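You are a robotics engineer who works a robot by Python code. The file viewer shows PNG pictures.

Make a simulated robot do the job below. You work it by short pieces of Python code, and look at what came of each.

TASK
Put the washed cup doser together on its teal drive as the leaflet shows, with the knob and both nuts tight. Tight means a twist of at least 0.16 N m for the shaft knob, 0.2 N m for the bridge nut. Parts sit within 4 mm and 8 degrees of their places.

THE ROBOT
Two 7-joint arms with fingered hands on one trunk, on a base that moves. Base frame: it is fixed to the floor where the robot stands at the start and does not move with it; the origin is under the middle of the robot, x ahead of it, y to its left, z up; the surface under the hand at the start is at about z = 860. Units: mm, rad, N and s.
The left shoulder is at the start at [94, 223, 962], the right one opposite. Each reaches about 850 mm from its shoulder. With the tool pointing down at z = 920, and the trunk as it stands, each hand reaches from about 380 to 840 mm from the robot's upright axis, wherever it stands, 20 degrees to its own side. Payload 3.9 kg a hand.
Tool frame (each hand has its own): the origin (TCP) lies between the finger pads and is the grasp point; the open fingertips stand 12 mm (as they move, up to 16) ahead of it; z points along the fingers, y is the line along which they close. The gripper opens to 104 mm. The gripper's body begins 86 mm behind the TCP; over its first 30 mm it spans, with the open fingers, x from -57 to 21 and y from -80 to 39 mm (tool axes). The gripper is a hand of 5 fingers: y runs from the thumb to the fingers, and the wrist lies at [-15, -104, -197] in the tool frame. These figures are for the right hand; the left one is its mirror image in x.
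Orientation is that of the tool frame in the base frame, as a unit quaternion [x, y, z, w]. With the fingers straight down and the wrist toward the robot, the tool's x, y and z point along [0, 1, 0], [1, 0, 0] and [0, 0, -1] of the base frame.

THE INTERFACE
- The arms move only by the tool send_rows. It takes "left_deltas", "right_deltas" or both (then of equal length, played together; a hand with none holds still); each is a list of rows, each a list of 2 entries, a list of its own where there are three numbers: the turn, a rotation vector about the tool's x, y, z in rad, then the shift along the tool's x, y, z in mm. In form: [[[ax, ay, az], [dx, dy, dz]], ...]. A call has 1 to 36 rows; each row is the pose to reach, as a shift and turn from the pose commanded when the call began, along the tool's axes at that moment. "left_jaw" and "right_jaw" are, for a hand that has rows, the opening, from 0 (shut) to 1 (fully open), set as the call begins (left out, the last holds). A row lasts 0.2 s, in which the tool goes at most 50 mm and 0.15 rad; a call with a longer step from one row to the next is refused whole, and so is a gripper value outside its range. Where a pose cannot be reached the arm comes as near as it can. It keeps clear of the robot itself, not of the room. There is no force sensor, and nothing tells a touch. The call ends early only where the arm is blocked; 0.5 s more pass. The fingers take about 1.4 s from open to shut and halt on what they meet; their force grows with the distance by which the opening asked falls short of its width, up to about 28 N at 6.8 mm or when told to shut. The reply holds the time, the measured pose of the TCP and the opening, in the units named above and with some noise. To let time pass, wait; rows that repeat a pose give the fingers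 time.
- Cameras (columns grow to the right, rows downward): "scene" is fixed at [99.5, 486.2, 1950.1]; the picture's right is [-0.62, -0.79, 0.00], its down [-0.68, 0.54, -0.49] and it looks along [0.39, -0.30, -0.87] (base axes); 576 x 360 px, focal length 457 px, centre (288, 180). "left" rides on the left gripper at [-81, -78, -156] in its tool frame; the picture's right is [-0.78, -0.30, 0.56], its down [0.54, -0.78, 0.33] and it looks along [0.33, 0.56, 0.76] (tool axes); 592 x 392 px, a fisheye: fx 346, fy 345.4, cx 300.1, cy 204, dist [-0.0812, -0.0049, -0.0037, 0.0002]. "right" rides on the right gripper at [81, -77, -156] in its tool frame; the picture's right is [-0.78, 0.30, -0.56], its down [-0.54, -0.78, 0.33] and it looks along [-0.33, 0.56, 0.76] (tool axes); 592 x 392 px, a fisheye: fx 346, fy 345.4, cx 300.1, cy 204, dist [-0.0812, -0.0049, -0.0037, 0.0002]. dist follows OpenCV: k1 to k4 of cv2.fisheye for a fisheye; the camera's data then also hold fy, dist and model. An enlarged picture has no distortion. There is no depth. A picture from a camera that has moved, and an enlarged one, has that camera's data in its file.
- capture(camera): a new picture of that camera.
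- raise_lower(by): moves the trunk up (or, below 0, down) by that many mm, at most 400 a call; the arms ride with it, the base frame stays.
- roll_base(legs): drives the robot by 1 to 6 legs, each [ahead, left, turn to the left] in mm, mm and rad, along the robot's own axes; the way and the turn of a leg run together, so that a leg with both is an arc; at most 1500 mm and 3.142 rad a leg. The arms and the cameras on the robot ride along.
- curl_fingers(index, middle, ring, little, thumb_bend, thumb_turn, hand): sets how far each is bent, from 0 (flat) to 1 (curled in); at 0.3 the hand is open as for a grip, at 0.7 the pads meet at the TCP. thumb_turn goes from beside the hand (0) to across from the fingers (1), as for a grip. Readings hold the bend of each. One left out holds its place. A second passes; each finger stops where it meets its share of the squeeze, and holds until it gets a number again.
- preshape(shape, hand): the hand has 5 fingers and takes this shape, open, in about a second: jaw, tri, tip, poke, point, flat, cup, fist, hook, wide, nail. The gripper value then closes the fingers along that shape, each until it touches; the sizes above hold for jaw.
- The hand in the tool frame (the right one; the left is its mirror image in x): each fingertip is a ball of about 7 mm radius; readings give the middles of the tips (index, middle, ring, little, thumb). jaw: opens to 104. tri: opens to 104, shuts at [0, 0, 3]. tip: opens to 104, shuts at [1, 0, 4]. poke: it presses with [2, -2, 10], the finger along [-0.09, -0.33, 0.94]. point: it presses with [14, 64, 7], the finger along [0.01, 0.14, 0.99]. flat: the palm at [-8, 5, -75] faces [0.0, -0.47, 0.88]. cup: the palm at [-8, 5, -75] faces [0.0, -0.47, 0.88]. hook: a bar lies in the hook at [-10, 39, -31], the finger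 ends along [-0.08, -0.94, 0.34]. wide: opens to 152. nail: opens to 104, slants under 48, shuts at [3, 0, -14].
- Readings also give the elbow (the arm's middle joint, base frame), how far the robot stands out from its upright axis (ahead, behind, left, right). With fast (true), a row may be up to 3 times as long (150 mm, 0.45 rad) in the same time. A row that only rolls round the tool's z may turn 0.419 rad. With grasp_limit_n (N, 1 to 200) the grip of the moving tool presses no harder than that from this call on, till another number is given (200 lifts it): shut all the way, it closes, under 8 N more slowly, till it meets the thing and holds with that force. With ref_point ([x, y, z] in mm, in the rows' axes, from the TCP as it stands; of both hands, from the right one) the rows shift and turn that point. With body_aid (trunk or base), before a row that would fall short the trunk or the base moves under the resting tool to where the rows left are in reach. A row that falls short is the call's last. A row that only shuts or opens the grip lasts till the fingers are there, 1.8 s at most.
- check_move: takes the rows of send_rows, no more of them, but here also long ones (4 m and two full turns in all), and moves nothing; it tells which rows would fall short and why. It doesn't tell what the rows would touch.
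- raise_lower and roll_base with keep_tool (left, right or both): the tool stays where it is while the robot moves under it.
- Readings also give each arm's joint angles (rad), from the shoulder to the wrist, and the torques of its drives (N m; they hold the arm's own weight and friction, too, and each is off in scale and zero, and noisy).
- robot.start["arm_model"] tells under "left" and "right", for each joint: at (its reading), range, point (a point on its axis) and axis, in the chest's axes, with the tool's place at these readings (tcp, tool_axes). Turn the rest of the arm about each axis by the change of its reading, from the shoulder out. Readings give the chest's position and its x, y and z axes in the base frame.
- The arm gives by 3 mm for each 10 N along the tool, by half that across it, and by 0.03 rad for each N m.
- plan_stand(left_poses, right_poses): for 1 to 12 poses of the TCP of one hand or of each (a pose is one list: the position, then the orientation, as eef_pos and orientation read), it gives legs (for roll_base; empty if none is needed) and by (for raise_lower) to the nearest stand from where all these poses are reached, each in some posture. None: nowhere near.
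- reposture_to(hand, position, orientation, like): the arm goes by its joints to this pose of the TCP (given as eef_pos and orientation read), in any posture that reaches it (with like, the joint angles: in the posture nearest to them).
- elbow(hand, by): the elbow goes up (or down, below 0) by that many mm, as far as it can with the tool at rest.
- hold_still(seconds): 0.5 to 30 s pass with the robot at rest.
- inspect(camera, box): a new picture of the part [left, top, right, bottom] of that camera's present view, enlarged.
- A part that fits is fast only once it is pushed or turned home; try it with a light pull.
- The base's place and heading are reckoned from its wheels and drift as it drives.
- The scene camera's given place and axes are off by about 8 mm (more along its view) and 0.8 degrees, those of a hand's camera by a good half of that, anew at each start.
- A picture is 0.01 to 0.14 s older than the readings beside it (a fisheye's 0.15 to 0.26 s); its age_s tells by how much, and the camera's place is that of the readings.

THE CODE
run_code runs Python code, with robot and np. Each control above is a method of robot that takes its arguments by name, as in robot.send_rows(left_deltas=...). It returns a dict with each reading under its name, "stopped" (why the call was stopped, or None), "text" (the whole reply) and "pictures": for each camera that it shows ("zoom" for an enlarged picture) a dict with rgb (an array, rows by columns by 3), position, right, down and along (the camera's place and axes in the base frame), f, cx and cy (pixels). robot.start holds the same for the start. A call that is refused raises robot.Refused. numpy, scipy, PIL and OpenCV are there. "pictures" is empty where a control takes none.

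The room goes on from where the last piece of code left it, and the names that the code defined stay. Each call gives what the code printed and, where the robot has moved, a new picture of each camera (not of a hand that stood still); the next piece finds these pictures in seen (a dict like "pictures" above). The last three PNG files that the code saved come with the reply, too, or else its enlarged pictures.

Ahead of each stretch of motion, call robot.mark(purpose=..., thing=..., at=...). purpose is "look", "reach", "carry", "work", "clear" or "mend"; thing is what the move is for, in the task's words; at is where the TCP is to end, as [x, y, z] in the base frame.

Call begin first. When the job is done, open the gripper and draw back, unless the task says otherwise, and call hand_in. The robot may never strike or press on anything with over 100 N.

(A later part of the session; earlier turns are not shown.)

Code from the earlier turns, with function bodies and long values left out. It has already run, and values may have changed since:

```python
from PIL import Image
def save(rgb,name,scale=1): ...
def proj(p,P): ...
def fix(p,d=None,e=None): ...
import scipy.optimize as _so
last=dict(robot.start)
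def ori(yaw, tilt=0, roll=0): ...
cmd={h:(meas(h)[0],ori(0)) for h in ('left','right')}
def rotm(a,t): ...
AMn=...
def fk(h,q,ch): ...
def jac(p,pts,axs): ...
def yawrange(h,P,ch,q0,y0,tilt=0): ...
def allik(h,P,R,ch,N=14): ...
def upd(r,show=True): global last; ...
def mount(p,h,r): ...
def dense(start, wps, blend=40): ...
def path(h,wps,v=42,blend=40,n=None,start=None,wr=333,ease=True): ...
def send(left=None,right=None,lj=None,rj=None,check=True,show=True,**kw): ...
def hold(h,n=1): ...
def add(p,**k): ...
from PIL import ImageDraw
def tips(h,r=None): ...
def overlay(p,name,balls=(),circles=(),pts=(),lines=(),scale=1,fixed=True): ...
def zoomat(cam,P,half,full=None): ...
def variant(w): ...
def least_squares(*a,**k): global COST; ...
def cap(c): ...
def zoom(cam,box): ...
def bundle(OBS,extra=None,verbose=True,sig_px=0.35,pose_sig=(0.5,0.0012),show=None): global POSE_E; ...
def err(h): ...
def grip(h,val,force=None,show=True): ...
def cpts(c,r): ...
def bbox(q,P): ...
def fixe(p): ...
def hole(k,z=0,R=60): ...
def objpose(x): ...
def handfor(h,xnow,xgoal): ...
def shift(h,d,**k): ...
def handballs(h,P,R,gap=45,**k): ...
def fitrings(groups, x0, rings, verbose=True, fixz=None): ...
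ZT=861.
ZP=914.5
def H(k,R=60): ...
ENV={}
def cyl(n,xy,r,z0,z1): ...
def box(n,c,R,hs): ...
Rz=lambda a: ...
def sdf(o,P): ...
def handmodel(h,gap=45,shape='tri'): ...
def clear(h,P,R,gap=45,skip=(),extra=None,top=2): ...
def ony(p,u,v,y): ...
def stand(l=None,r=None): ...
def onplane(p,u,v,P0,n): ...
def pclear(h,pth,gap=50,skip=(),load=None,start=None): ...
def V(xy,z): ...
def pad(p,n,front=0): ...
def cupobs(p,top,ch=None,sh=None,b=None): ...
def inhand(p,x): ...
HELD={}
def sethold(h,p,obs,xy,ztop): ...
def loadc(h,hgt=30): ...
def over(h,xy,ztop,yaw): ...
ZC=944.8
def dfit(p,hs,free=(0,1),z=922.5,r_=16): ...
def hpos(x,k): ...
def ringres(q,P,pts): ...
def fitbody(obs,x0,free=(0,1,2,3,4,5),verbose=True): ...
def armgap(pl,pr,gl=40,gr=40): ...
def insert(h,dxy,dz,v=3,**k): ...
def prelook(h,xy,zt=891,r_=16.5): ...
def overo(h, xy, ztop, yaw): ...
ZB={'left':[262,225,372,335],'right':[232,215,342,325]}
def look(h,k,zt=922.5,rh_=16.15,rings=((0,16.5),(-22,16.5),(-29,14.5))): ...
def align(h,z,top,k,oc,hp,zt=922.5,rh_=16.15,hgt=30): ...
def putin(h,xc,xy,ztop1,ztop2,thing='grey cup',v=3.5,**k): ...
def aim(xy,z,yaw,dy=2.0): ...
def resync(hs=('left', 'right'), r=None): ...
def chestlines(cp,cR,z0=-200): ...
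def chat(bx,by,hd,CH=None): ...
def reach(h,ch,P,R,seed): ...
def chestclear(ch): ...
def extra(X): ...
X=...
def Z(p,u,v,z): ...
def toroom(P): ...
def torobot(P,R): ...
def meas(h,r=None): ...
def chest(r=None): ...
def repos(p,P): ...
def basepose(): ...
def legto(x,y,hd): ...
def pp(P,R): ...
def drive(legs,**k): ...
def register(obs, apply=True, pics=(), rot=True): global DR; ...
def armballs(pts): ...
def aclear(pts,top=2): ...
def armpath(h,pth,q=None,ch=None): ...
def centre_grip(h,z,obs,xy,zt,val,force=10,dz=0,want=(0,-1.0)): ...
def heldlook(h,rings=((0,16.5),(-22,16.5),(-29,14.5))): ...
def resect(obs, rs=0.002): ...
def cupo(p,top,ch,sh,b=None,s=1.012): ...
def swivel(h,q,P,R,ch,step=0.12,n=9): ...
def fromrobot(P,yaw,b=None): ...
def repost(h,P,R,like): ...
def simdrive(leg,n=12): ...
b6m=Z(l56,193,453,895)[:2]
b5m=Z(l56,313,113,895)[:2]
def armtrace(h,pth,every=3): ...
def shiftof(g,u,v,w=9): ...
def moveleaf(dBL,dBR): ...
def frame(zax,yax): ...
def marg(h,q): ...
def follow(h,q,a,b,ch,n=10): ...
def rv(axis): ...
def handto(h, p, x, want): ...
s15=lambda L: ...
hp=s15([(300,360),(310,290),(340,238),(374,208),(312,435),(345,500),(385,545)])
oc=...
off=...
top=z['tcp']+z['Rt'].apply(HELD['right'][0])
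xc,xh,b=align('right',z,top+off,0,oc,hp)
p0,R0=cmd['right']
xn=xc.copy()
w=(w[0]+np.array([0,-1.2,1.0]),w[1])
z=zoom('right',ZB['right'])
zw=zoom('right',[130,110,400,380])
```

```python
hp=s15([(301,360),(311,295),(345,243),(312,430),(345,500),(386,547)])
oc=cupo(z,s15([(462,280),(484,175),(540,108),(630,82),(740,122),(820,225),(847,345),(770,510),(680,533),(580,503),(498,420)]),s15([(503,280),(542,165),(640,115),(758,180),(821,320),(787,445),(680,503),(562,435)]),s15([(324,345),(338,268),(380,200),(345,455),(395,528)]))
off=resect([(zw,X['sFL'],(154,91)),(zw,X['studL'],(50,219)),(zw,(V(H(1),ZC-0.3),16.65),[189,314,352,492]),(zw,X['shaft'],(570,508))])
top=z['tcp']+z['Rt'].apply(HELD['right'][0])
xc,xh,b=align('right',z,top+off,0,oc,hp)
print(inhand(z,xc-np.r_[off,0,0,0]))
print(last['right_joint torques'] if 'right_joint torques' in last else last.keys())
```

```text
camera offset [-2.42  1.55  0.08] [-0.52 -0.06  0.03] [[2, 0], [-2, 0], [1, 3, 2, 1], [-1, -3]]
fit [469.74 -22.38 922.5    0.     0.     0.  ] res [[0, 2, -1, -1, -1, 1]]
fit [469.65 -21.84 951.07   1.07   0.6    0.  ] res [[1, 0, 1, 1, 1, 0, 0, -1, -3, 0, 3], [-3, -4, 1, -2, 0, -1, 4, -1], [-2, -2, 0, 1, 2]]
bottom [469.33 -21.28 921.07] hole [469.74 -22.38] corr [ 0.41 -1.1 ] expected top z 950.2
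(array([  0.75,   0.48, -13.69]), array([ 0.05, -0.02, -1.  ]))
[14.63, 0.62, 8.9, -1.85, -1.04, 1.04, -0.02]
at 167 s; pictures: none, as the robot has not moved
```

```python
p0,R0=cmd['right']
w=(p0+[0.3,-1.5,-8.5],R0)
robot.mark(purpose='carry',thing='grey cup',at=w[0].tolist())
r=send(right=path('right',[w],n=3,ease=False))
z=zoom('right',ZB['right']); save(z['rgb'],'a.png',scale=1.5); print(tips('right'))
```

```text
clock 168.0 stopped None base [166.2, 240.9, -0.906] chest [172.8, 237.3, 1084.8]
left [ 798.97  366.94 1074.5 ] err [-1.03  1.94 -0.5 ] [-0.11 -0.01 -0.15] gap 47.9 q [-0.52  1.39  1.55  1.52  1.79 -1.92 -0.55]
right [470.84 -22.47 935.6 ] err [-0.39 -0.12  3.29] [ 0.15 -0.44 -0.15] gap 29.1 q [ 1.87  0.34 -1.56  2.02  1.26 -1.15  1.04]
[[ 490.91  -17.35  932.66]
 [ 487.57  -32.95  932.36]
 [ 463.11  -51.87  999.61]
 [ 460.86  -63.87 1003.36]
 [ 448.44  -20.41  932.27]]
at 168 s; pictures: scene, a.png
```

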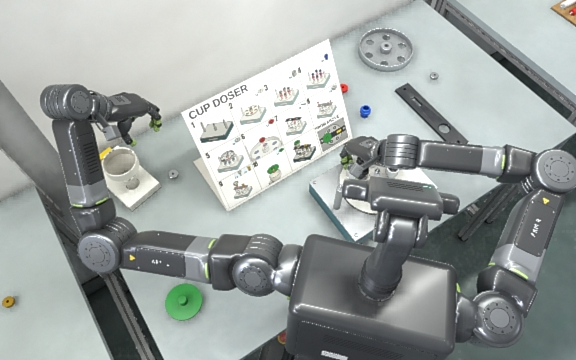

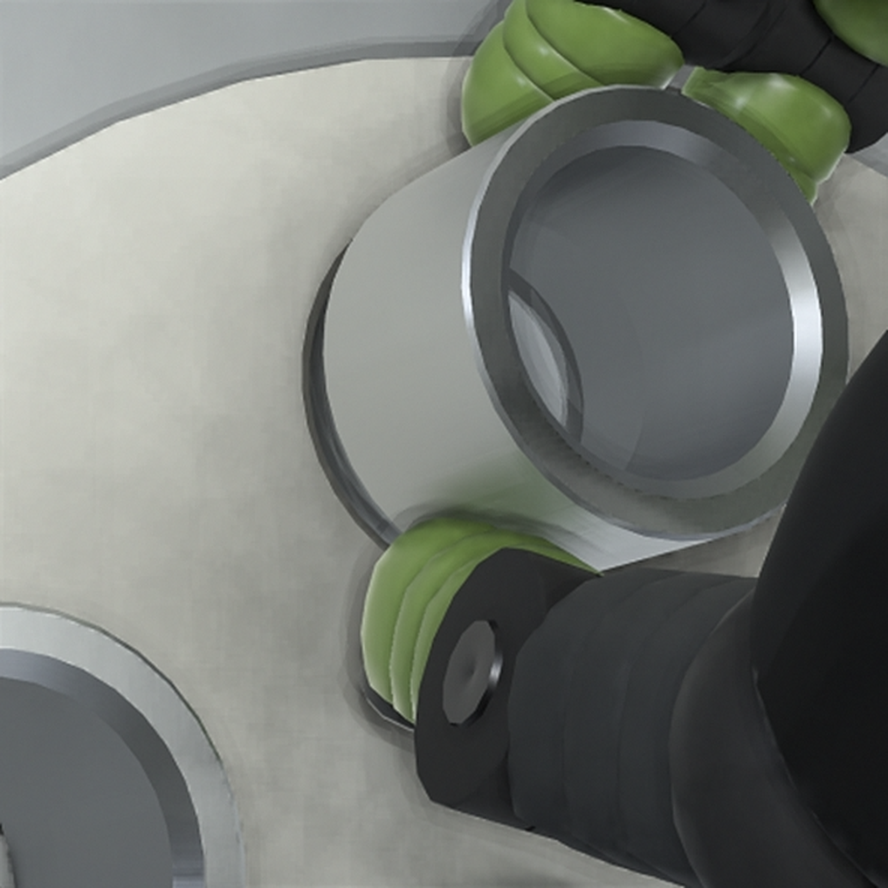

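```python
p0,R0=cmd['right']
w=(p0+[0,0,3.5],R0)
robot.mark(purpose='clear',thing='grey cup',at=w[0].tolist())
r=send(right=[w]*3,rj=0.42)
z=zoom('right',ZB['right']); save(z['rgb'],'a.png',scale=1.5); print(tips('right'))
```

```text
clock 169.1 stopped None base [166.3, 240.9, -0.906] chest [173.5, 236.1, 1084.4]
left [ 798.96  366.74 1074.1 ] err [-1.04  1.74 -0.9 ] [-0.11 -0.01 -0.15] gap 47.9 q [-0.52  1.39  1.55  1.52  1.79 -1.92 -0.55]
right [470.22 -24.86 937.6 ] err [-1.01 -2.51  1.79] [ 0.25 -0.2  -0.23] gap 43.1 q [ 1.87  0.35 -1.56  2.02  1.26 -1.15  1.04]
[[ 501.57  -20.54  933.57]
 [ 496.31  -37.41  933.78]
 [ 460.96  -53.19  997.29]
 [ 458.93  -65.33 1002.42]
 [ 440.45  -20.64  935.23]]
at 169 s; pictures: scene, right, a.png
```

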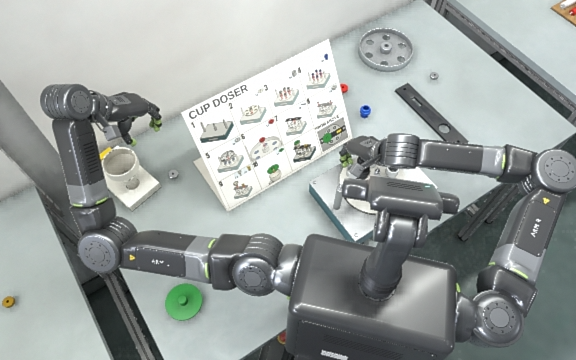

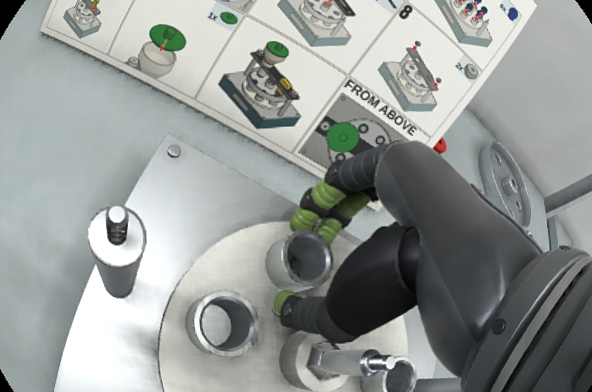

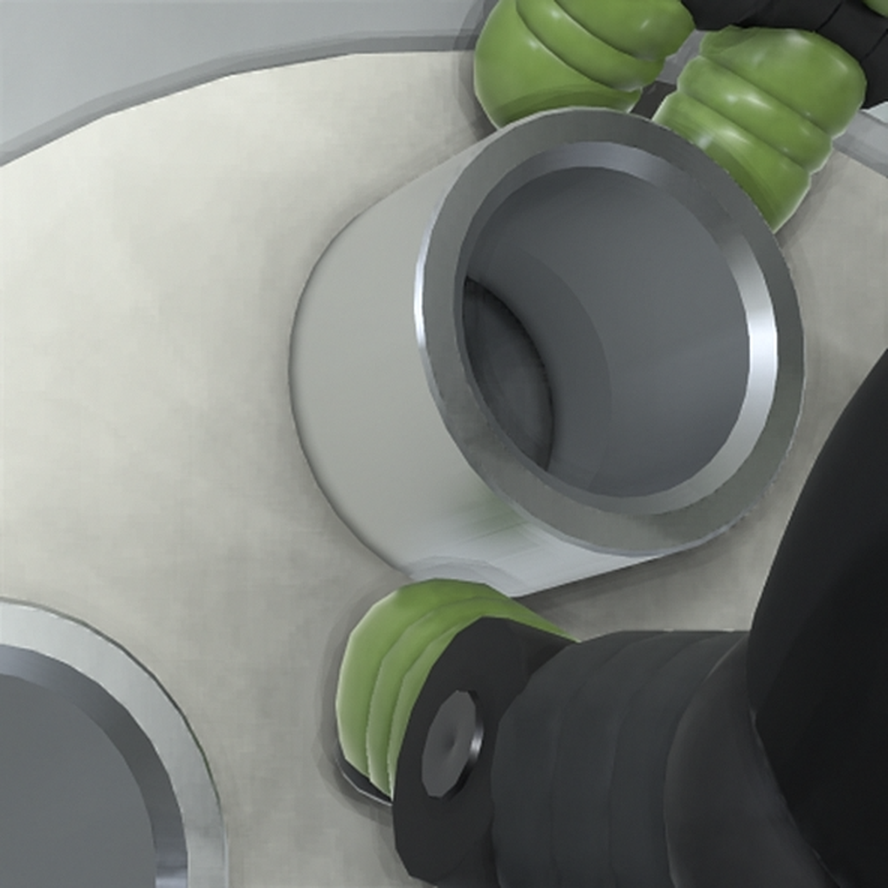

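```python
zw=zoom('right',[130,110,400,380]); save(zw['rgb'],'b.png')
oc=cupo(z,s15([(415,290),(435,205),(500,130),(590,107),(700,145),(775,235),(804,370),(745,515),(620,556),(520,515),(448,430)]),s15([(456,295),(500,185),(595,140),(715,205),(778,350),(740,470),(625,516),(515,450)]),s15([(289,370),(305,285),(345,225),(312,470),(365,545),(405,572)]))
x,_=fitbody(oc,[*H(0),ZC,0,0,0],free=range(5))
cyl('c0',H(0),16.5,ZP,945)
print(cmd)
s=cap('scene'); zs=zoom('scene',[300,20,460,140]); save(zs['rgb'],'c.png')
```

```text
fit [470.39 -22.79 945.6    0.03  -0.58   0.  ] res [[1, 2, 1, 0, 1, 1, -1, 1, 1, 1, 1], [-2, -3, 0, -4, 0, 0, 0, -5], [0, 0, 0, 0, 0, -1]]
{'left': (array([ 800.,  365., 1075.]), Rotation.from_matrix(array([[ 0.98,  0.17,  0.  ],
                            [ 0.17, -0.98,  0.  ],
                            [ 0.  ,  0.  , -1.  ]]))), 'right': (array([471.23, -22.35, 935.81]), Rotation.from_matrix(array([[ 0.14,  0.99, -0.02],
                            [ 0.99, -0.14,  0.07],
                            [ 0.07, -0.03, -1.  ]])))}
at 169 s; pictures: b.png, c.png
```

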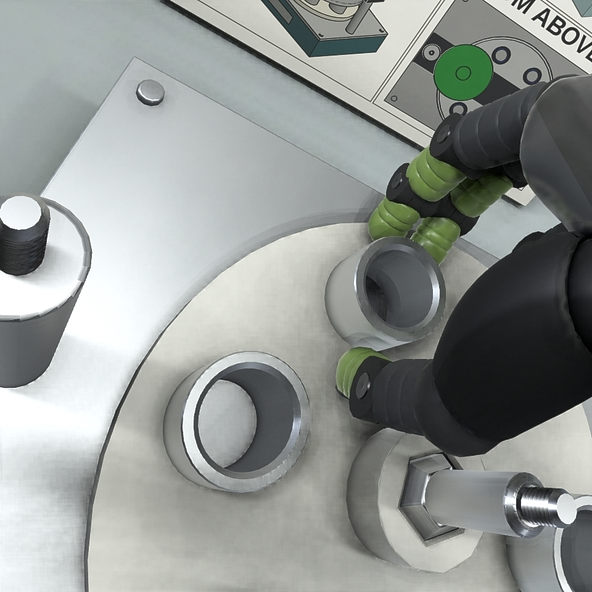

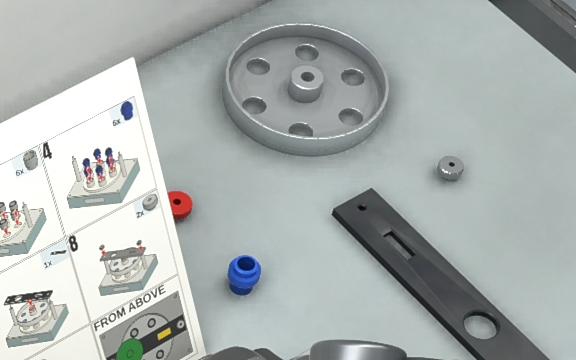

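```python
ZS=ZC+17
E0=dict(ENV)
for k in range(6): cyl(f's{k}',H(k),12.2,ZC,ZS); cyl(f'sc{k}',H(k),16.5,ZC,ZC+8.2)
ch=chest()
for h in ('left','right'):
    q0=np.array(last[h+'_joint angles']) if h=='right' else np.array([1.6,0.5,-1.2,2.0,1.5,-1.2,-1.0])
    for k in range(6):
        out=[]
        for yaw in range(-120,91,15):
            P,R=aim(H(k),ZS+13-13,yaw,1.0)
            c=clear(h,P,R,46,skip=(f's{k}',f'sc{k}',f'c{k}'),top=1)[0]
            out.append(f'{yaw}:{c[0]:.0f}')
        print(h,k,H(k).round(),' '.join(out))
ENV.clear(); ENV.update(E0)
for h,n in (('right','b3'),('left','b1'),('left','b5'),('left','b6')):
    out=[]
    for yaw in range(-135,46,15):
        P,R=aim(ENV[n][1],882,yaw,1.0); c=clear(h,P,R,48,skip=(n,'table'),top=1)[0]; out.append(f'{yaw}:{c[0]:.0f}{c[1]}')
    print(h,n,' '.join(out))
print(ch[0], fk('left',last['left_joint angles'],ch)[2][:5].round(), fk('right',last['right_joint angles'],ch)[2][:5].round())
print(AMn['left']['rng'],AMn['right']['rng'])
```

```text
left 0 [469. -22.] -120:6 -105:4 -90:5 -75:5 -60:9 -45:9 -30:9 -15:12 0:14 15:8 30:6 45:11 60:13 75:9 90:9
left 1 [420.  12.] -120:3 -105:-1 -90:-3 -75:4 -60:6 -45:4 -30:5 -15:5 0:2 15:-2 30:-10 45:-6 60:-3 75:-1 90:-0
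left 2 [366. -13.] -120:6 -105:4 -90:5 -75:5 -60:3 -45:3 -30:4 -15:4 0:6 15:4 30:5 45:5 60:9 75:9 90:9
left 3 [361. -73.] -120:13 -105:9 -90:9 -75:11 -60:6 -45:4 -30:5 -15:5 0:3 15:3 30:4 45:4 60:6 75:4 90:5
left 4 [ 410. -107.] -120:-3 -105:-1 -90:-0 -75:0 -60:7 -45:9 -30:9 -15:11 0:6 15:4 30:5 45:5 60:3 75:-1 90:-3
left 5 [464. -82.] -120:9 -105:9 -90:9 -75:12 -60:14 -45:8 -30:6 -15:11 0:13 15:9 30:9 45:11 60:6 75:4 90:5
right 0 [469. -22.] -120:6 -105:4 -90:5 -75:5 -60:9 -45:9 -30:9 -15:12 0:14 15:8 30:6 45:11 60:13 75:9 90:9
right 1 [420.  12.] -120:6 -105:-1 -90:-3 -75:2 -60:6 -45:4 -30:5 -15:5 0:9 15:9 30:9 45:10 60:2 75:-1 90:-0
right 2 [366. -13.] -120:6 -105:4 -90:5 -75:5 -60:6 -45:3 -30:4 -15:2 0:6 15:4 30:5 45:5 60:9 75:9 90:9
right 3 [361. -73.] -120:13 -105:9 -90:9 -75:11 -60:6 -45:4 -30:5 -15:5 0:6 15:3 30:4 45:2 60:6 75:4 90:5
right 4 [ 410. -107.] -120:2 -105:-1 -90:-0 -75:-2 -60:-6 -45:-6 -30:-5 -15:0 0:6 15:4 30:5 45:5 60:6 75:-1 90:-3
right 5 [464. -82.] -120:9 -105:9 -90:9 -75:12 -60:14 -45:8 -30:6 -15:11 0:13 15:9 30:9 45:11 60:6 75:4 90:5
right b3 -135:1studR -120:-1studR -105:10studR -90:22studR -75:-3studR -60:2studR -45:29studR -30:56postR -15:80drive 0:75drive 15:66drive 30:57drive 45:51drive
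left b1 -135:64lid -120:72lid -105:75lid -90:68lid -75:60lid -60:54lid -45:49lid -30:47lid -15:48lid 0:52lid 15:58lid 30:65lid 45:72lid
left b5 -135:-14wall -120:7wall -105:26b6 -90:3strutL -75:-2leaf -60:-11leaf -45:-13leaf -30:-20leaf -15:-31leaf 0:-36leaf 15:-34leaf 30:-27leaf 45:-14leaf
left b6 -135:-41wall -120:-20wall -105:4wall -90:21b5 -75:22wall -60:10strutL -45:2strutL -30:5leaf -15:-6leaf 0:-10leaf 15:-9leaf 30:-2leaf 45:11leaf
[ 170.96  235.92 1084.4 ] [[ 315.  299. 1080.]
 [ 370.  341. 1080.]
 [ 439.  409. 1066.]
 [ 613.  560. 1048.]
 [ 680.  541. 1117.]] [[  72.  111. 1080.]
 [  17.   68. 1080.]
 [  47.  -24. 1096.]
 [ 135. -234. 1134.]
 [ 218. -181. 1137.]]
[[-1.15  2.97]
 [-0.4   2.57]
 [-2.57  2.57]
 [ 0.03  2.51]
 [-2.86  2.86]
 [-2.01  2.01]
 [-3.    3.  ]] [[-1.15  2.97]
 [-0.4   2.57]
 [-2.57  2.57]
 [ 0.03  2.51]
 [-2.86  2.86]
 [-2.01  2.01]
 [-3.    3.  ]]
at 169 s; pictures: none, as the robot has not moved
```

```python
b6=np.array([877,186.]); b5=np.array([842,107.]); print(b6m,b5m)
g6=aim(b6,882,-85,1.0)
pl=path('left',[(V((862,290),1010),ori(-82)),(g6[0]+[0,0,60],g6[1]),g6],blend=40)
pclear('left',pl,48,skip=('b6','table')); armtrace('left',pl,every=2)
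g3=aim(X['b3'],882,-25,1.0)
pr=path('right',[(cmd['right'][0]+[0,0,45],ori(-8)),(V((480,-60),1050),ori(-8)),(V((440,-240),1055),ori(-15)),(g3[0]+[0,0,90],g3[1]),(g3[0]+[0,0,30],g3[1])],blend=40)
pclear('right',pr,46,skip=('b3','table','c0')); armtrace('right',pr,every=2)
```

```text
[877.83 185.97] [842.36 107.51]
left 10 rows, clear [(1.9, 'leaf', 6), (21.8, 'wall', 7), (24.0, 'b5', 9), (50.5, 'funnel', 2)]
0 [ 807.  356. 1067.] [-0.5  1.4  1.5  1.5  1.8 -1.9 -0.6] 0 [ 614.  559. 1050.] [(119, 'b1')]
2 [ 843.  313. 1030.] [-0.6  1.5  1.4  1.4  1.8 -1.7 -0.6] 0 [ 623.  549. 1064.] [(88, 'wall')]
4 [867. 253. 986.] [-0.7  1.6  1.2  1.4  1.9 -1.4 -0.7] 0 [ 639.  529. 1085.] [(56, 'wall')]
6 [876. 193. 936.] [-0.9  1.7  1.1  1.4  2.  -1.2 -0.7] 0 [ 657.  499. 1102.] [(39, 'wall')]
8 [877. 185. 890.] [-1.   1.7  1.   1.4  2.1 -1.  -0.8] 0 [ 659.  495. 1098.] [(36, 'wall')]
9 [877. 185. 882.] [-1.   1.7  1.   1.4  2.1 -1.  -0.8] 0 [ 660.  494. 1097.] [(36, 'wall')]
right 14 rows, clear [(5.8, 'disc', 0), (11.5, 'c1', 0), (11.6, 'hub', 0), (16.9, 'shaft', 1)]
0 [471. -23. 950.] [ 1.9  0.3 -1.5  2.   1.3 -1.2  1. ] 0 [ 139. -230. 1144.] [(110, 'shaft')]
2 [ 476.  -42. 1017.] [ 2.   0.3 -1.5  1.9  1.4 -1.2  0.9] 0 [ 130. -224. 1180.] [(168, 'studR')]
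4 [ 469. -110. 1051.] [ 2.   0.4 -1.4  1.8  1.5 -1.3  0.7] 0 [  96. -234. 1182.] [(179, 'studR')]
6 [ 451. -191. 1054.] [ 2.   0.6 -1.4  1.7  1.6 -1.3  0.5] 0 [  61. -245. 1168.] [(178, 'studR')]
8 [ 412. -251. 1028.] [ 1.9  0.7 -1.5  1.7  1.5 -1.2  0.5] 0 [  16. -253. 1147.] [(177, 'studR')]
10 [ 360. -272.  969.] [ 1.9  0.9 -1.5  1.9  1.4 -1.2  0.6] 0 [ -40. -253. 1118.] [(162, 'studR')]
12 [ 353. -275.  920.] [ 1.8  0.9 -1.6  1.9  1.3 -1.1  0.6] 0 [ -50. -253. 1098.] [(140, 'studR')]
13 [ 353. -275.  912.] [ 1.8  0.9 -1.6  1.9  1.3 -1.1  0.6] 0 [ -50. -253. 1095.] [(137, 'studR')]
at 169 s; pictures: none, as the robot has not moved
```

```python
b6=np.array([877.5,186.]); b5=np.array([842.3,107.4])
cyl('b6',b6,16.5,ZT,895); cyl('b5',b5,16.5,ZT,895); cyl('nutL',X['nutL'],13,ZT,876); cyl('nutR',X['nutR'],13,ZT,876)
ZG=883.5
for yaw in (-86,-90,-94):
    g6=aim(b6,ZG,yaw,1.0)
    pl=path('left',[(V((868,315),1005),ori(yaw+2)),(V((880,262),922),ori(yaw)),(g6[0]+[0,0,28],g6[1])],blend=35)
    pclear('left',pl,48,skip=('b6','table'))
    print(clear('left',*g6,48,skip=('b6','table'),top=3))
g3=aim(X['b3'],ZG,-25,1.0)
pr=path('right',[(cmd['right'][0]+[0,0,45],ori(-8)),(V((485,-70),1040),ori(-8)),(V((455,-245),1035),ori(-15)),(g3[0]+[0,0,90],g3[1]),(g3[0]+[0,0,28],g3[1])],blend=40)
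pclear('right',pr,46,skip=('b3','table','c0','disc','c1','hub'))
pclear('right',pr[:2],43,skip=('b3','table','disc'))
```

```text
left 10 rows, clear [(20.6, 'leaf', 8), (21.5, 'wall', 9), (32.4, 'b5', 9), (39.8, 'funnel', 2)]
[(21.5, 'wall'), (22.0, 'b5'), (35.0, 'leaf')]
left 10 rows, clear [(22.7, 'wall', 9), (26.0, 'leaf', 9), (31.6, 'b5', 9), (39.9, 'funnel', 2)]
[(20.6, 'b5'), (22.7, 'wall'), (39.8, 'leaf')]
left 10 rows, clear [(21.6, 'wall', 9), (31.0, 'b5', 9), (31.8, 'leaf', 9), (40.0, 'funnel', 2)]
[(19.5, 'b5'), (21.6, 'wall'), (45.4, 'leaf')]
right 14 rows, clear [(13.4, 'shaft', 0), (13.7, 'drive', 0), (22.7, 'studR', 6), (26.1, 'postR', 6)]
right 2 rows, clear [(3.1, 'c0', 0), (12.2, 'hub', 0), (12.3, 'c1', 0), (16.9, 'shaft', 1)]
at 169 s; pictures: none, as the robot has not moved
```

```python
g6=aim(b6,ZG,-90,1.0)
pl=path('left',[(V((868,315),1005),ori(-88)),(V((880,262),922),ori(-90)),(g6[0]+[0,0,28],g6[1])],blend=35,n=14)
robot.mark(purpose='reach',thing='blue sleeves',at=pr[-1][0].tolist())
r=send(left=pl,right=pr,lj=0.47,rj=0.45)
zr=prelook('right',X['b3'],895,12); save(zr['rgb'],'r.png',scale=1.5)
zl=prelook('left',b6,895,12); save(zl['rgb'],'l.png',scale=1.5)
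```

```text
clock 172.3 stopped None base [166.2, 240.9, -0.906] chest [173.5, 233.6, 1083.2]
left [876.96 183.89 912.4 ] err [-0.54 -1.11  0.9 ] [0.   0.11 0.33] gap 48.7 q [-0.88  1.72  1.01  1.32  2.13 -1.14 -0.89]
right [ 352.85 -275.8   910.1 ] err [-0.3  -1.05 -1.4 ] [ 0.22 -0.13  0.03] gap 47.7 q [ 1.77  0.94 -1.56  1.94  1.28 -1.07  0.62]
[ 352.57 -275.83  911.11]
[875.97 183.5  911.49]
at 172 s; pictures: scene, right, left, r.png, a.png, l.png
```

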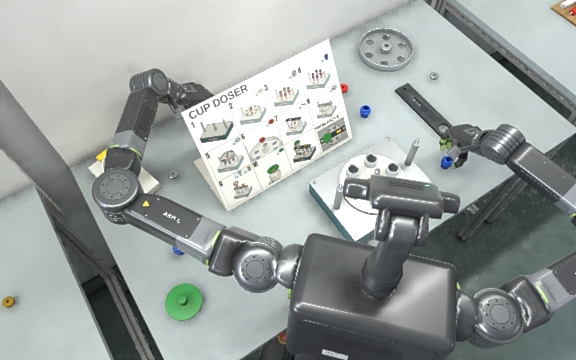

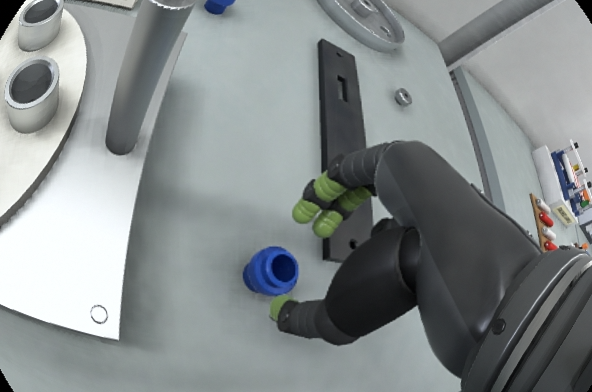

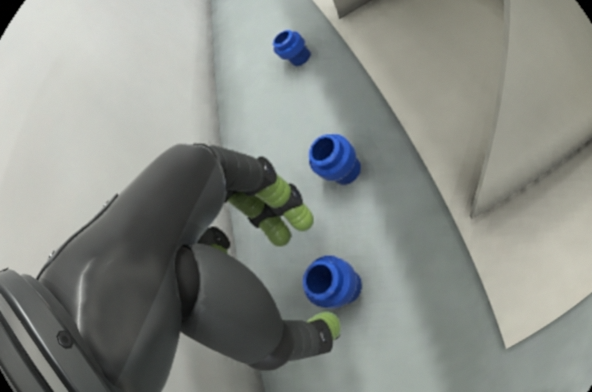

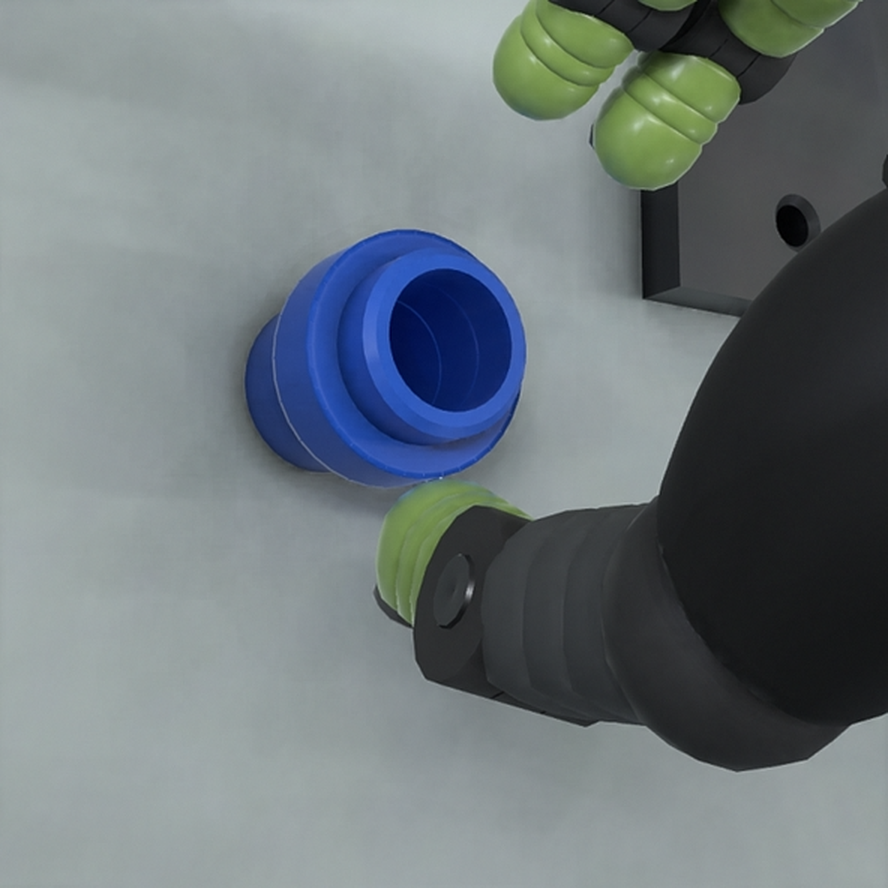

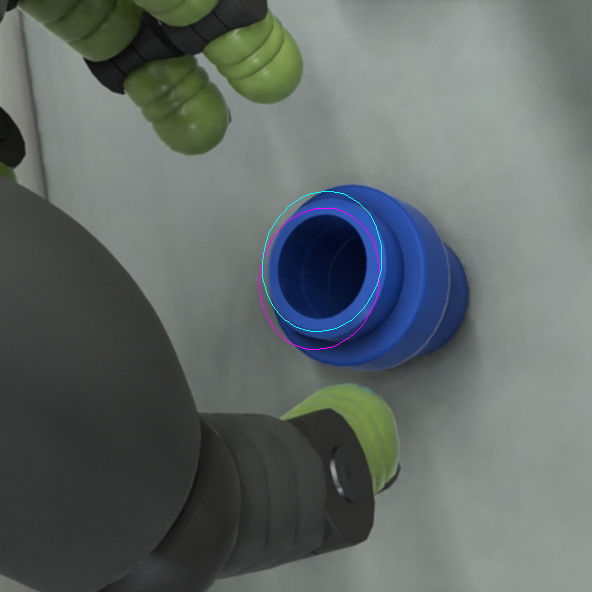

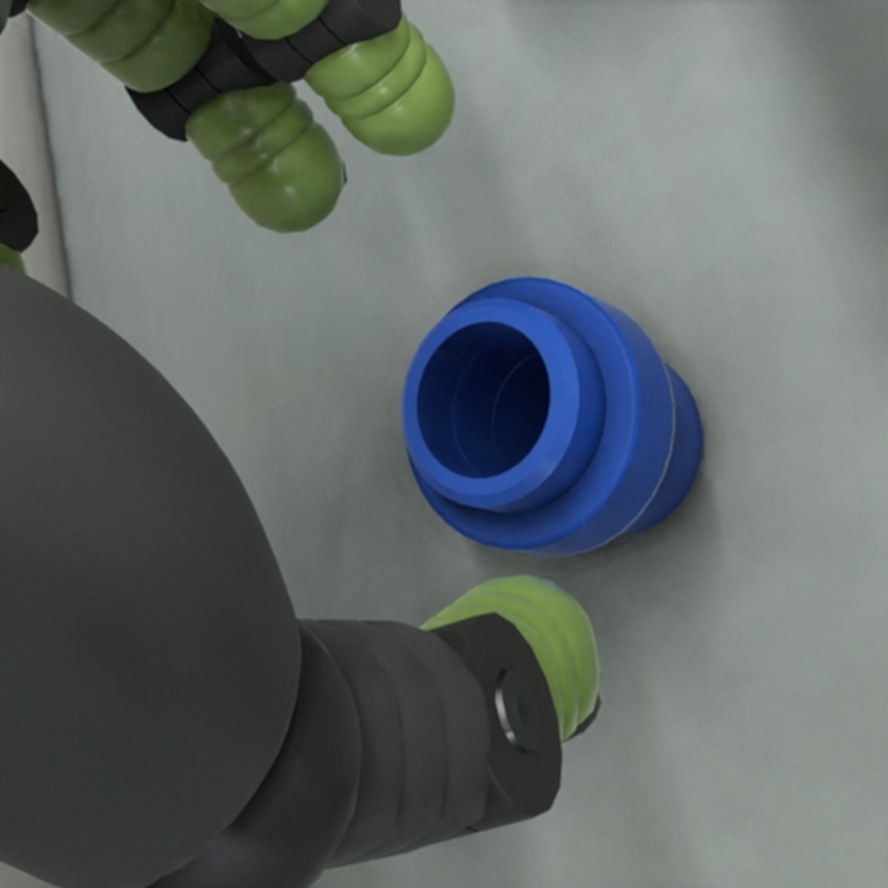

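```python
RO=dict(bore=s15([(389,335),(402,290),(445,268),(490,292),(512,345),(497,392),(457,411),(410,388)]),
 cham=s15([(362,335),(380,278),(440,250),(503,285),(526,352),(505,405),(455,428),(390,398)]),
 base=s15([(338,345),(350,298),(352,395),(380,428),(420,445)]),
 ctop=s15([(305,345),(322,280),(355,245),(400,229),(445,238),(322,408),(365,460),(420,478),(480,461)]),
 cbot=s15([(272,355),(285,305),(286,420),(325,468),(388,488)]),
 bot=s15([(245,385),(255,340),(265,440),(305,470)]))
LO=dict(bore=s15([(417,408),(435,350),(490,322),(535,348),(550,398),(528,455),(482,478),(437,458)]),
 cham=s15([(402,412),(425,340),(495,297),(560,332),(580,400),(555,468),(485,506),(425,475)]),
 base=s15([(606,405),(592,352),(585,468),(550,502),(505,514)]),
 ctop=s15([(641,415),(620,335),(580,293),(530,277),(480,290),(620,485),(570,535),(510,549),(440,517)]),
 cbot=s15([(675,415),(665,362),(662,480),(620,535),(560,556)]),
 bot=s15([(703,440),(692,392),(690,490),(650,526)]))
nm=list(RO)
def res(y,parts=False):
    out=[]
    r_=dict(zip(nm,y[4:10])); zz=dict(zip(nm,[y[10],y[11],y[12],y[12],y[13],0.5]))
    for p,O,c in ((zr,RO,y[:2]),(zl,LO,y[2:4])):
        for n in nm: out.append(ringres(fix(p),cpts(V(c,ZT+zz[n]),r_[n]),O[n]))
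    if parts: return out
    return np.concatenate(out+[[(y[7]-y[8])*10,(y[5]-y[6])*10]])
s=_so.least_squares(res,[*X['b3'][:2],*b6,9,12,12,16.5,16.5,12,34,33,25,17],loss='soft_l1')
print(s.x,[np.round(a).astype(int).tolist() for a in res(s.x,True)])
print(zr['tcp'],zl['tcp'])
```

```text
[ 351.17 -271.02  875.48  185.11    8.74   11.57   11.52   15.72   15.71   11.58   35.13   33.82   27.15   17.52] [[1, 0, 0, -2, -1, -1, 0, 0], [1, 0, -2, -1, 0, -3, -6, -3], [0, -1, -1, -1, 0], [1, 0, -1, -1, -1, 0, 0, -1, 0], [0, -2, 0, 0, -1], [-1, -1, -1, 0], [1, 2, 1, -1, -1, 0, 0, 0], [2, 1, 3, 1, 1, 0, 1, 0], [0, 0, -1, 0, 2], [1, -1, -1, 1, 0, 1, 1, 0, 1], [0, 1, 0, 1, 0], [1, 2, 1, 0]]
[ 352.57 -275.83  911.11] [875.97 183.5  911.49]
at 172 s; pictures: none, as the robot has not moved
```

```python
SL=dict(bore=(0,8.74),cham=(-1.3,11.55),base=(-8.0,11.55),ctop=(-8.0,15.72),cbot=(-17.6,15.72),bot=(-34.6,11.58)); SH=35.1; ZST=ZT+SH
def slo(p,O): return [(p,(0,0,SL[n][0]),SL[n][1],O[n]) for n in O]
ZG=884.5
def downto(h,p,xy,zg,want=(0,-1.0)):
    d=V(xy,zg)-(p['tcp']+cmd[h][1].apply([*want,0])); print(h,'shift',d); p0,R=cmd[h]
    return path(h,[(p0+d*[1,1,0.3],R),(p0+d,R)],blend=6,v=14)
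pr=downto('right',zr,s.x[:2],ZG); pl=downto('left',zl,s.x[2:4],ZG)
robot.mark(purpose='reach',thing='blue sleeves',at=pr[-1][0].tolist())
r=send(left=pl,right=pr)
zr=zoom('right',ZB['right']); zl=zoom('left',ZB['left'])
overlay(zr,'r.png',circles=[(V(zr['tcp']+cmd['right'][1].apply([0,-1,0]),ZST+d),r_,(0,255,255)) for d,r_ in (SL['bore'],SL['ctop'])])
overlay(zl,'l.png',circles=[(V(zl['tcp']+cmd['left'][1].apply([0,-1,0]),ZST+d),r_,(0,255,255)) for d,r_ in (SL['bore'],SL['ctop'])])
```

```text
right shift [ -0.49   4.39 -26.61]
left shift [ -0.49   0.61 -26.99]
clock 173.7 stopped None base [166.2, 240.9, -0.906] chest [172.8, 234.9, 1085.0]
left [876.67 185.59 883.7 ] err [-0.33 -0.01 -0.81] [0.   0.11 0.33] gap 48.7 q [-0.93  1.72  0.97  1.32  2.17 -1.07 -0.94]
right [ 352.37 -273.    882.6 ] err [-0.28 -2.63 -2.29] [ 0.22 -0.13  0.03] gap 47.7 q [ 1.74  0.93 -1.62  1.95  1.21 -1.    0.66]
at 174 s; pictures: scene, right, left, r.png, l.png
```

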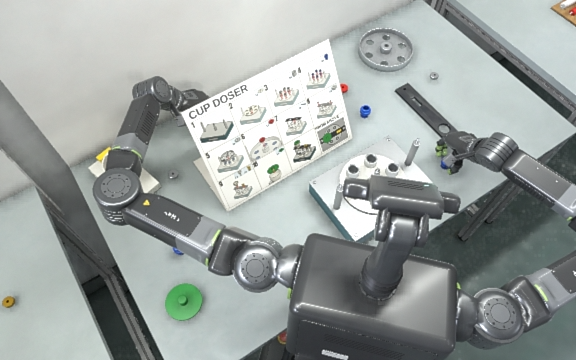

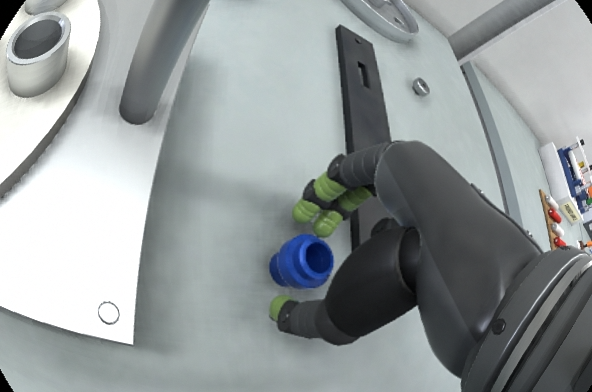

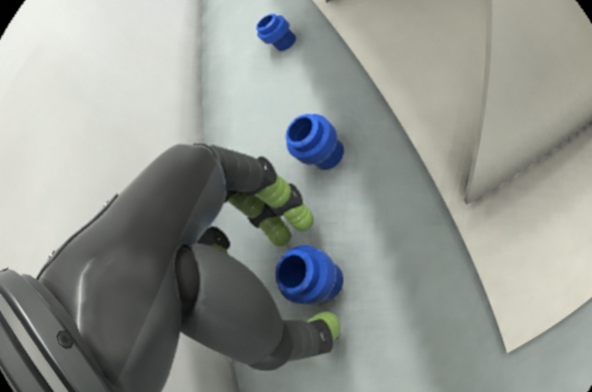

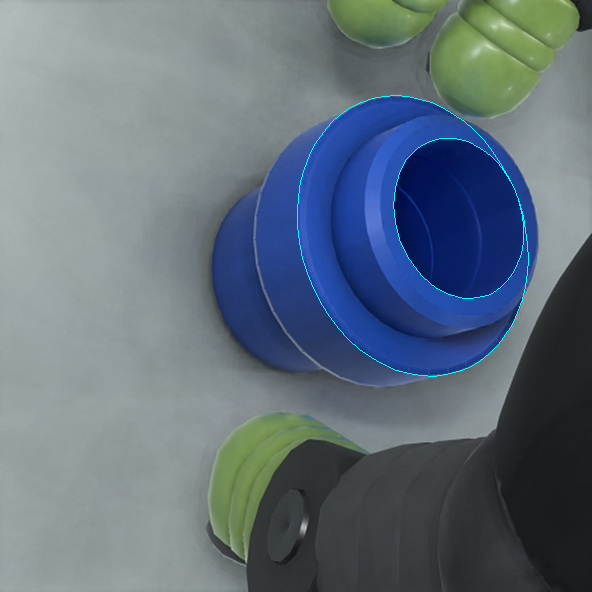

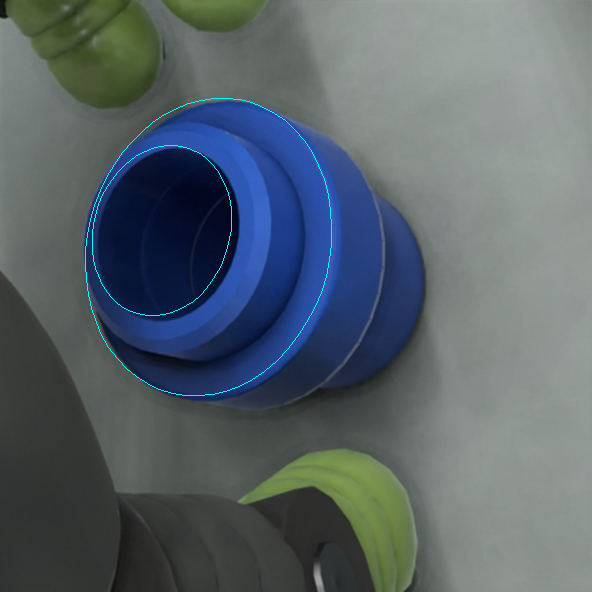

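```python
r=send(left=hold('left',4),right=hold('right',4),lj=0.205,rj=0.205,grasp_limit_n=14,check=False)
print(r['left_fingertips'],r['right_fingertips'])
zr=zoom('right',ZB['right']); zl=zoom('left',ZB['left']); save(zr['rgb'],'r.png'); save(zl['rgb'],'l.png')
```

```text
clock 175.6 stopped None base [166.2, 240.9, -0.906] chest [173.2, 234.6, 1084.9]
left [877.07 185.29 883.8 ] err [ 0.06 -0.32 -0.71] [0.   0.11 0.33] gap 28.4 q [-0.93  1.72  0.97  1.32  2.17 -1.07 -0.94]
right [ 352.67 -273.3   882.9 ] err [ 0.02 -2.94 -1.99] [ 0.22 -0.13  0.03] gap 27.4 q [ 1.74  0.94 -1.62  1.95  1.21 -1.    0.66]
[[-9.5, 19.8, 3.2], [9.1, 19.9, 2.5], [24.9, -6.4, -64.3], [36.0, -5.3, -69.9], [0.5, -20.0, 2.3]] [[7.9, 18.4, 2.9], [-8.2, 19.9, 4.3], [-24.9, -6.0, -64.5], [-37.3, -5.3, -70.2], [-0.4, -20.2, 1.6]]
at 176 s; pictures: scene, right, left, r.png, l.png
```

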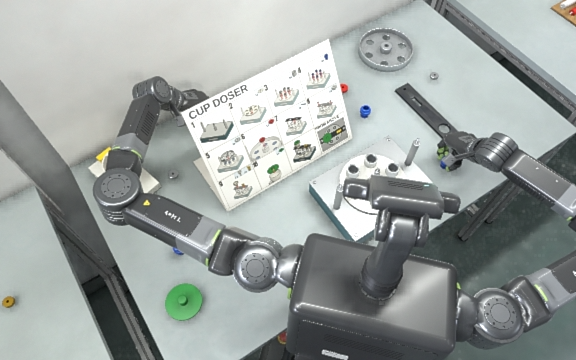

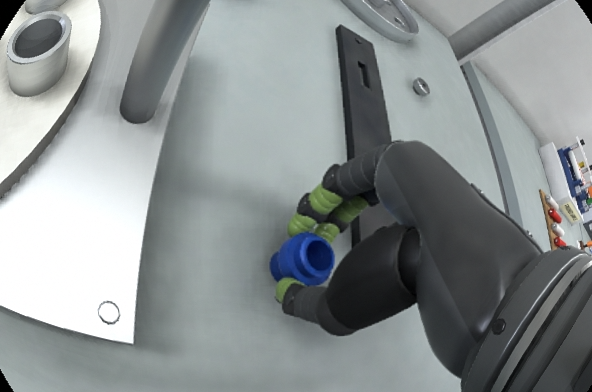

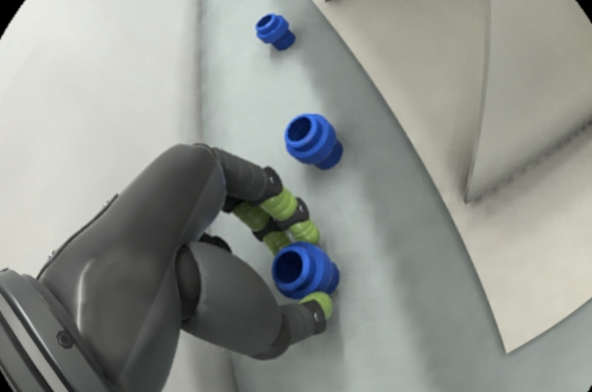

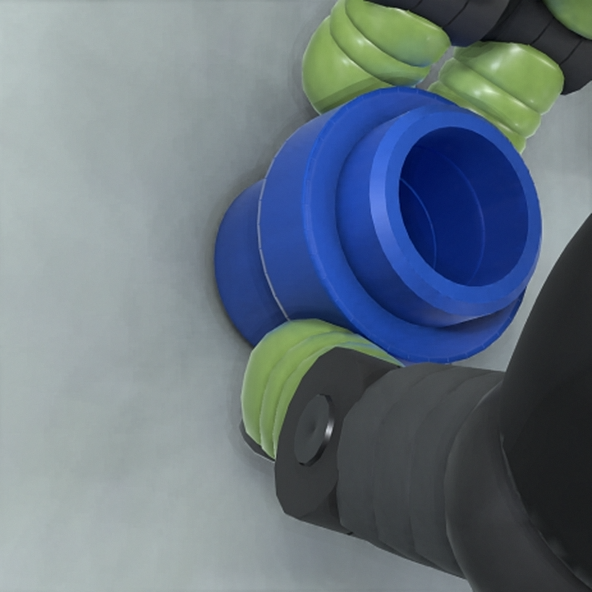

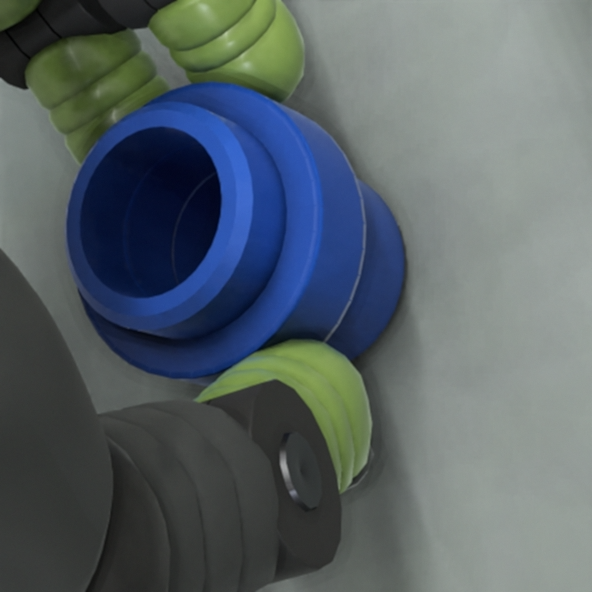

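```python
from scipy import ndimage as ndi
def solid_sleeve(L):
    r_=np.hypot(L[...,0],L[...,1]); zz=L[...,2]
    R_=np.where((zz<-8.0)&(zz>-17.6),15.72,11.55)-0.25
    return (zz<-0.25)&(zz>-35)&(r_<R_)&(r_>9.0)&~((zz>-1.3)&(r_>10.0))
def isblue(c): return (c[...,2]>1.35*c[...,1]+5)&(c[...,2]>1.7*c[...,0])
def isgreen(c): return (c[...,1]>1.25*c[...,2])
def visible(q,x,Pw,solid):
    P0,R=objpose(x); d=q['position']-Pw; d/=np.linalg.norm(d,axis=1)[:,None]
    S=Pw[:,None]+d[:,None]*np.arange(0.6,55,0.5)[None,:,None]
    L=(S-P0)@R.as_matrix(); return ~solid(L).any(1)
def samp(im,uv): return np.stack([ndi.map_coordinates(im[...,c],[uv[...,1],uv[...,0]],order=1,mode='nearest') for c in range(3)],-1)
def edgepts(p,x,rings,solid,W,rule,other=None,n=72):
    q=fixe(p); im=ndi.gaussian_filter(p['rgb'].astype(float),(1.2,1.2,0)); P0,R=objpose(x); out={}
    t=np.linspace(0,2*np.pi,n,endpoint=False); e=np.c_[np.cos(t),np.sin(t),0*t]; Hh,Ww=im.shape[:2]
    for nme,(zz,r_) in rings.items():
        Pw=P0+R.apply(e*r_+[0,0,zz]); uv=proj(q,Pw); tg=np.roll(uv,-1,0)-np.roll(uv,1,0); nr=np.c_[tg[:,1],-tg[:,0]]; nr/=np.linalg.norm(nr,axis=1)[:,None]
        nr*=np.sign(((uv-uv.mean(0))*nr).sum(1))[:,None]
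        vis=visible(q,x,Pw,solid)&(uv[:,0]>8)&(uv[:,0]<Ww-8)&(uv[:,1]>8)&(uv[:,1]<Hh-8)
        if other: vis&=visible(q,other[0],Pw,other[1])
        ss=np.arange(-W,W+.01,0.5); pts=[]
        for i in np.where(vis)[0]:
            S=uv[i]+ss[:,None]*nr[i]; g=rule(nme,samp(im,S-1.5*nr[i]),samp(im,S+1.5*nr[i]),samp(im,S-6*nr[i]),samp(im,S+6*nr[i]))
            j=g.argmax()
            if g[j]>0 and 0<j<len(ss)-1: pts.append(tuple(S[j]))
        if len(pts)>=3: out[nme]=pts
    return out
def rule_sleeve(n,a,b,A,B):
    if n=='bore': return (b[:,2]-a[:,2]-12)*isblue(B)*(A[:,2]>A[:,1]*1.2)
    if n=='base': return (b[:,2]-a[:,2]-8)*isblue(B)*isblue(A)
    bl=lambda c:c[:,2]-0.5*(c[:,0]+c[:,1])
    return (bl(a)-bl(b)-12)*isblue(A)*(~isblue(B))*(~isgreen(B))*(B.mean(1)>60)
def autofit(p,x0,rings,solid,rule,free,Ws=(22,12,6,4),other=None,name=None):
    x=np.array(x0,float)
    for W in Ws:
        O=edgepts(p,x,rings,solid,W,rule,other); obs=[(p,(0,0,rings[n][0]),rings[n][1],O[n]) for n in O]
        x,_=fitbody(obs,x,free=free if W<=12 or len(free)<=2 else (0,1),verbose=False)
    q=fixe(p); P0,R=objpose(x); rr={n:ringres(q,P0+R.apply(cpts((0,0,rings[n][0]),rings[n][1])),O[n]) for n in O}
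    print('fit',x[:5],{n:(len(v),round(float(v.mean()),1),round(float(v.std()),1)) for n,v in rr.items()})
    return x,O
def showfit(p,name,fits):
    im=Image.fromarray(p['rgb'].astype(np.uint8)).convert('RGB').resize((888,888),Image.LANCZOS); d=ImageDraw.Draw(im); q=fixe(p); k=888/p['rgb'].shape[1]
    for x,O,rings,col in fits:
        P0,R=objpose(x)
        for n in O:
            d.line([tuple(u) for u in (proj(q,P0+R.apply(cpts((0,0,rings[n][0]),rings[n][1])))+.5)*k],fill=col)
            for u,v in (np.array(O[n])+.5)*k: d.ellipse([u-1.5,v-1.5,u+1.5,v+1.5],fill=(255,0,0))
    im.save(name)
for h,p in (('right',zr),('left',zl)):
    x,O=autofit(p,[*(p['tcp'][:2]),ZST,0,0,0],SL,solid_sleeve,rule_sleeve,range(5)); showfit(p,h[0]+'.png',[(x,O,SL,(0,255,255))]); HELD[h]=inhand(p,x); print(HELD[h],p['tcp'])
```

```text
fit [ 352.87 -273.5   897.11    0.12    0.41] {'bore': (72, -0.0, 0.3), 'cham': (23, -0.0, 2.0), 'base': (29, 0.8, 0.8), 'ctop': (31, -0.4, 1.6), 'cbot': (9, -1.5, 0.4), 'bot': (26, 0.2, 0.4)}
(array([  0.39,   0.14, -14.45]), array([ 0.  ,  0.01, -1.  ])) [ 352.62 -273.75  882.66]
fit [875.74 184.92 898.69   0.34  -0.95] {'bore': (72, 0.0, 0.2), 'cham': (20, 0.4, 1.6), 'base': (26, 1.1, 0.7), 'ctop': (26, -0.8, 1.3), 'cbot': (11, -1.6, 0.6), 'bot': (24, 0.2, 0.7)}
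(array([ -0.79,   0.23, -14.52]), array([-0.02,  0.  , -1.  ])) [876.51 185.18 884.16]
at 176 s; pictures: r.png, l.png
```

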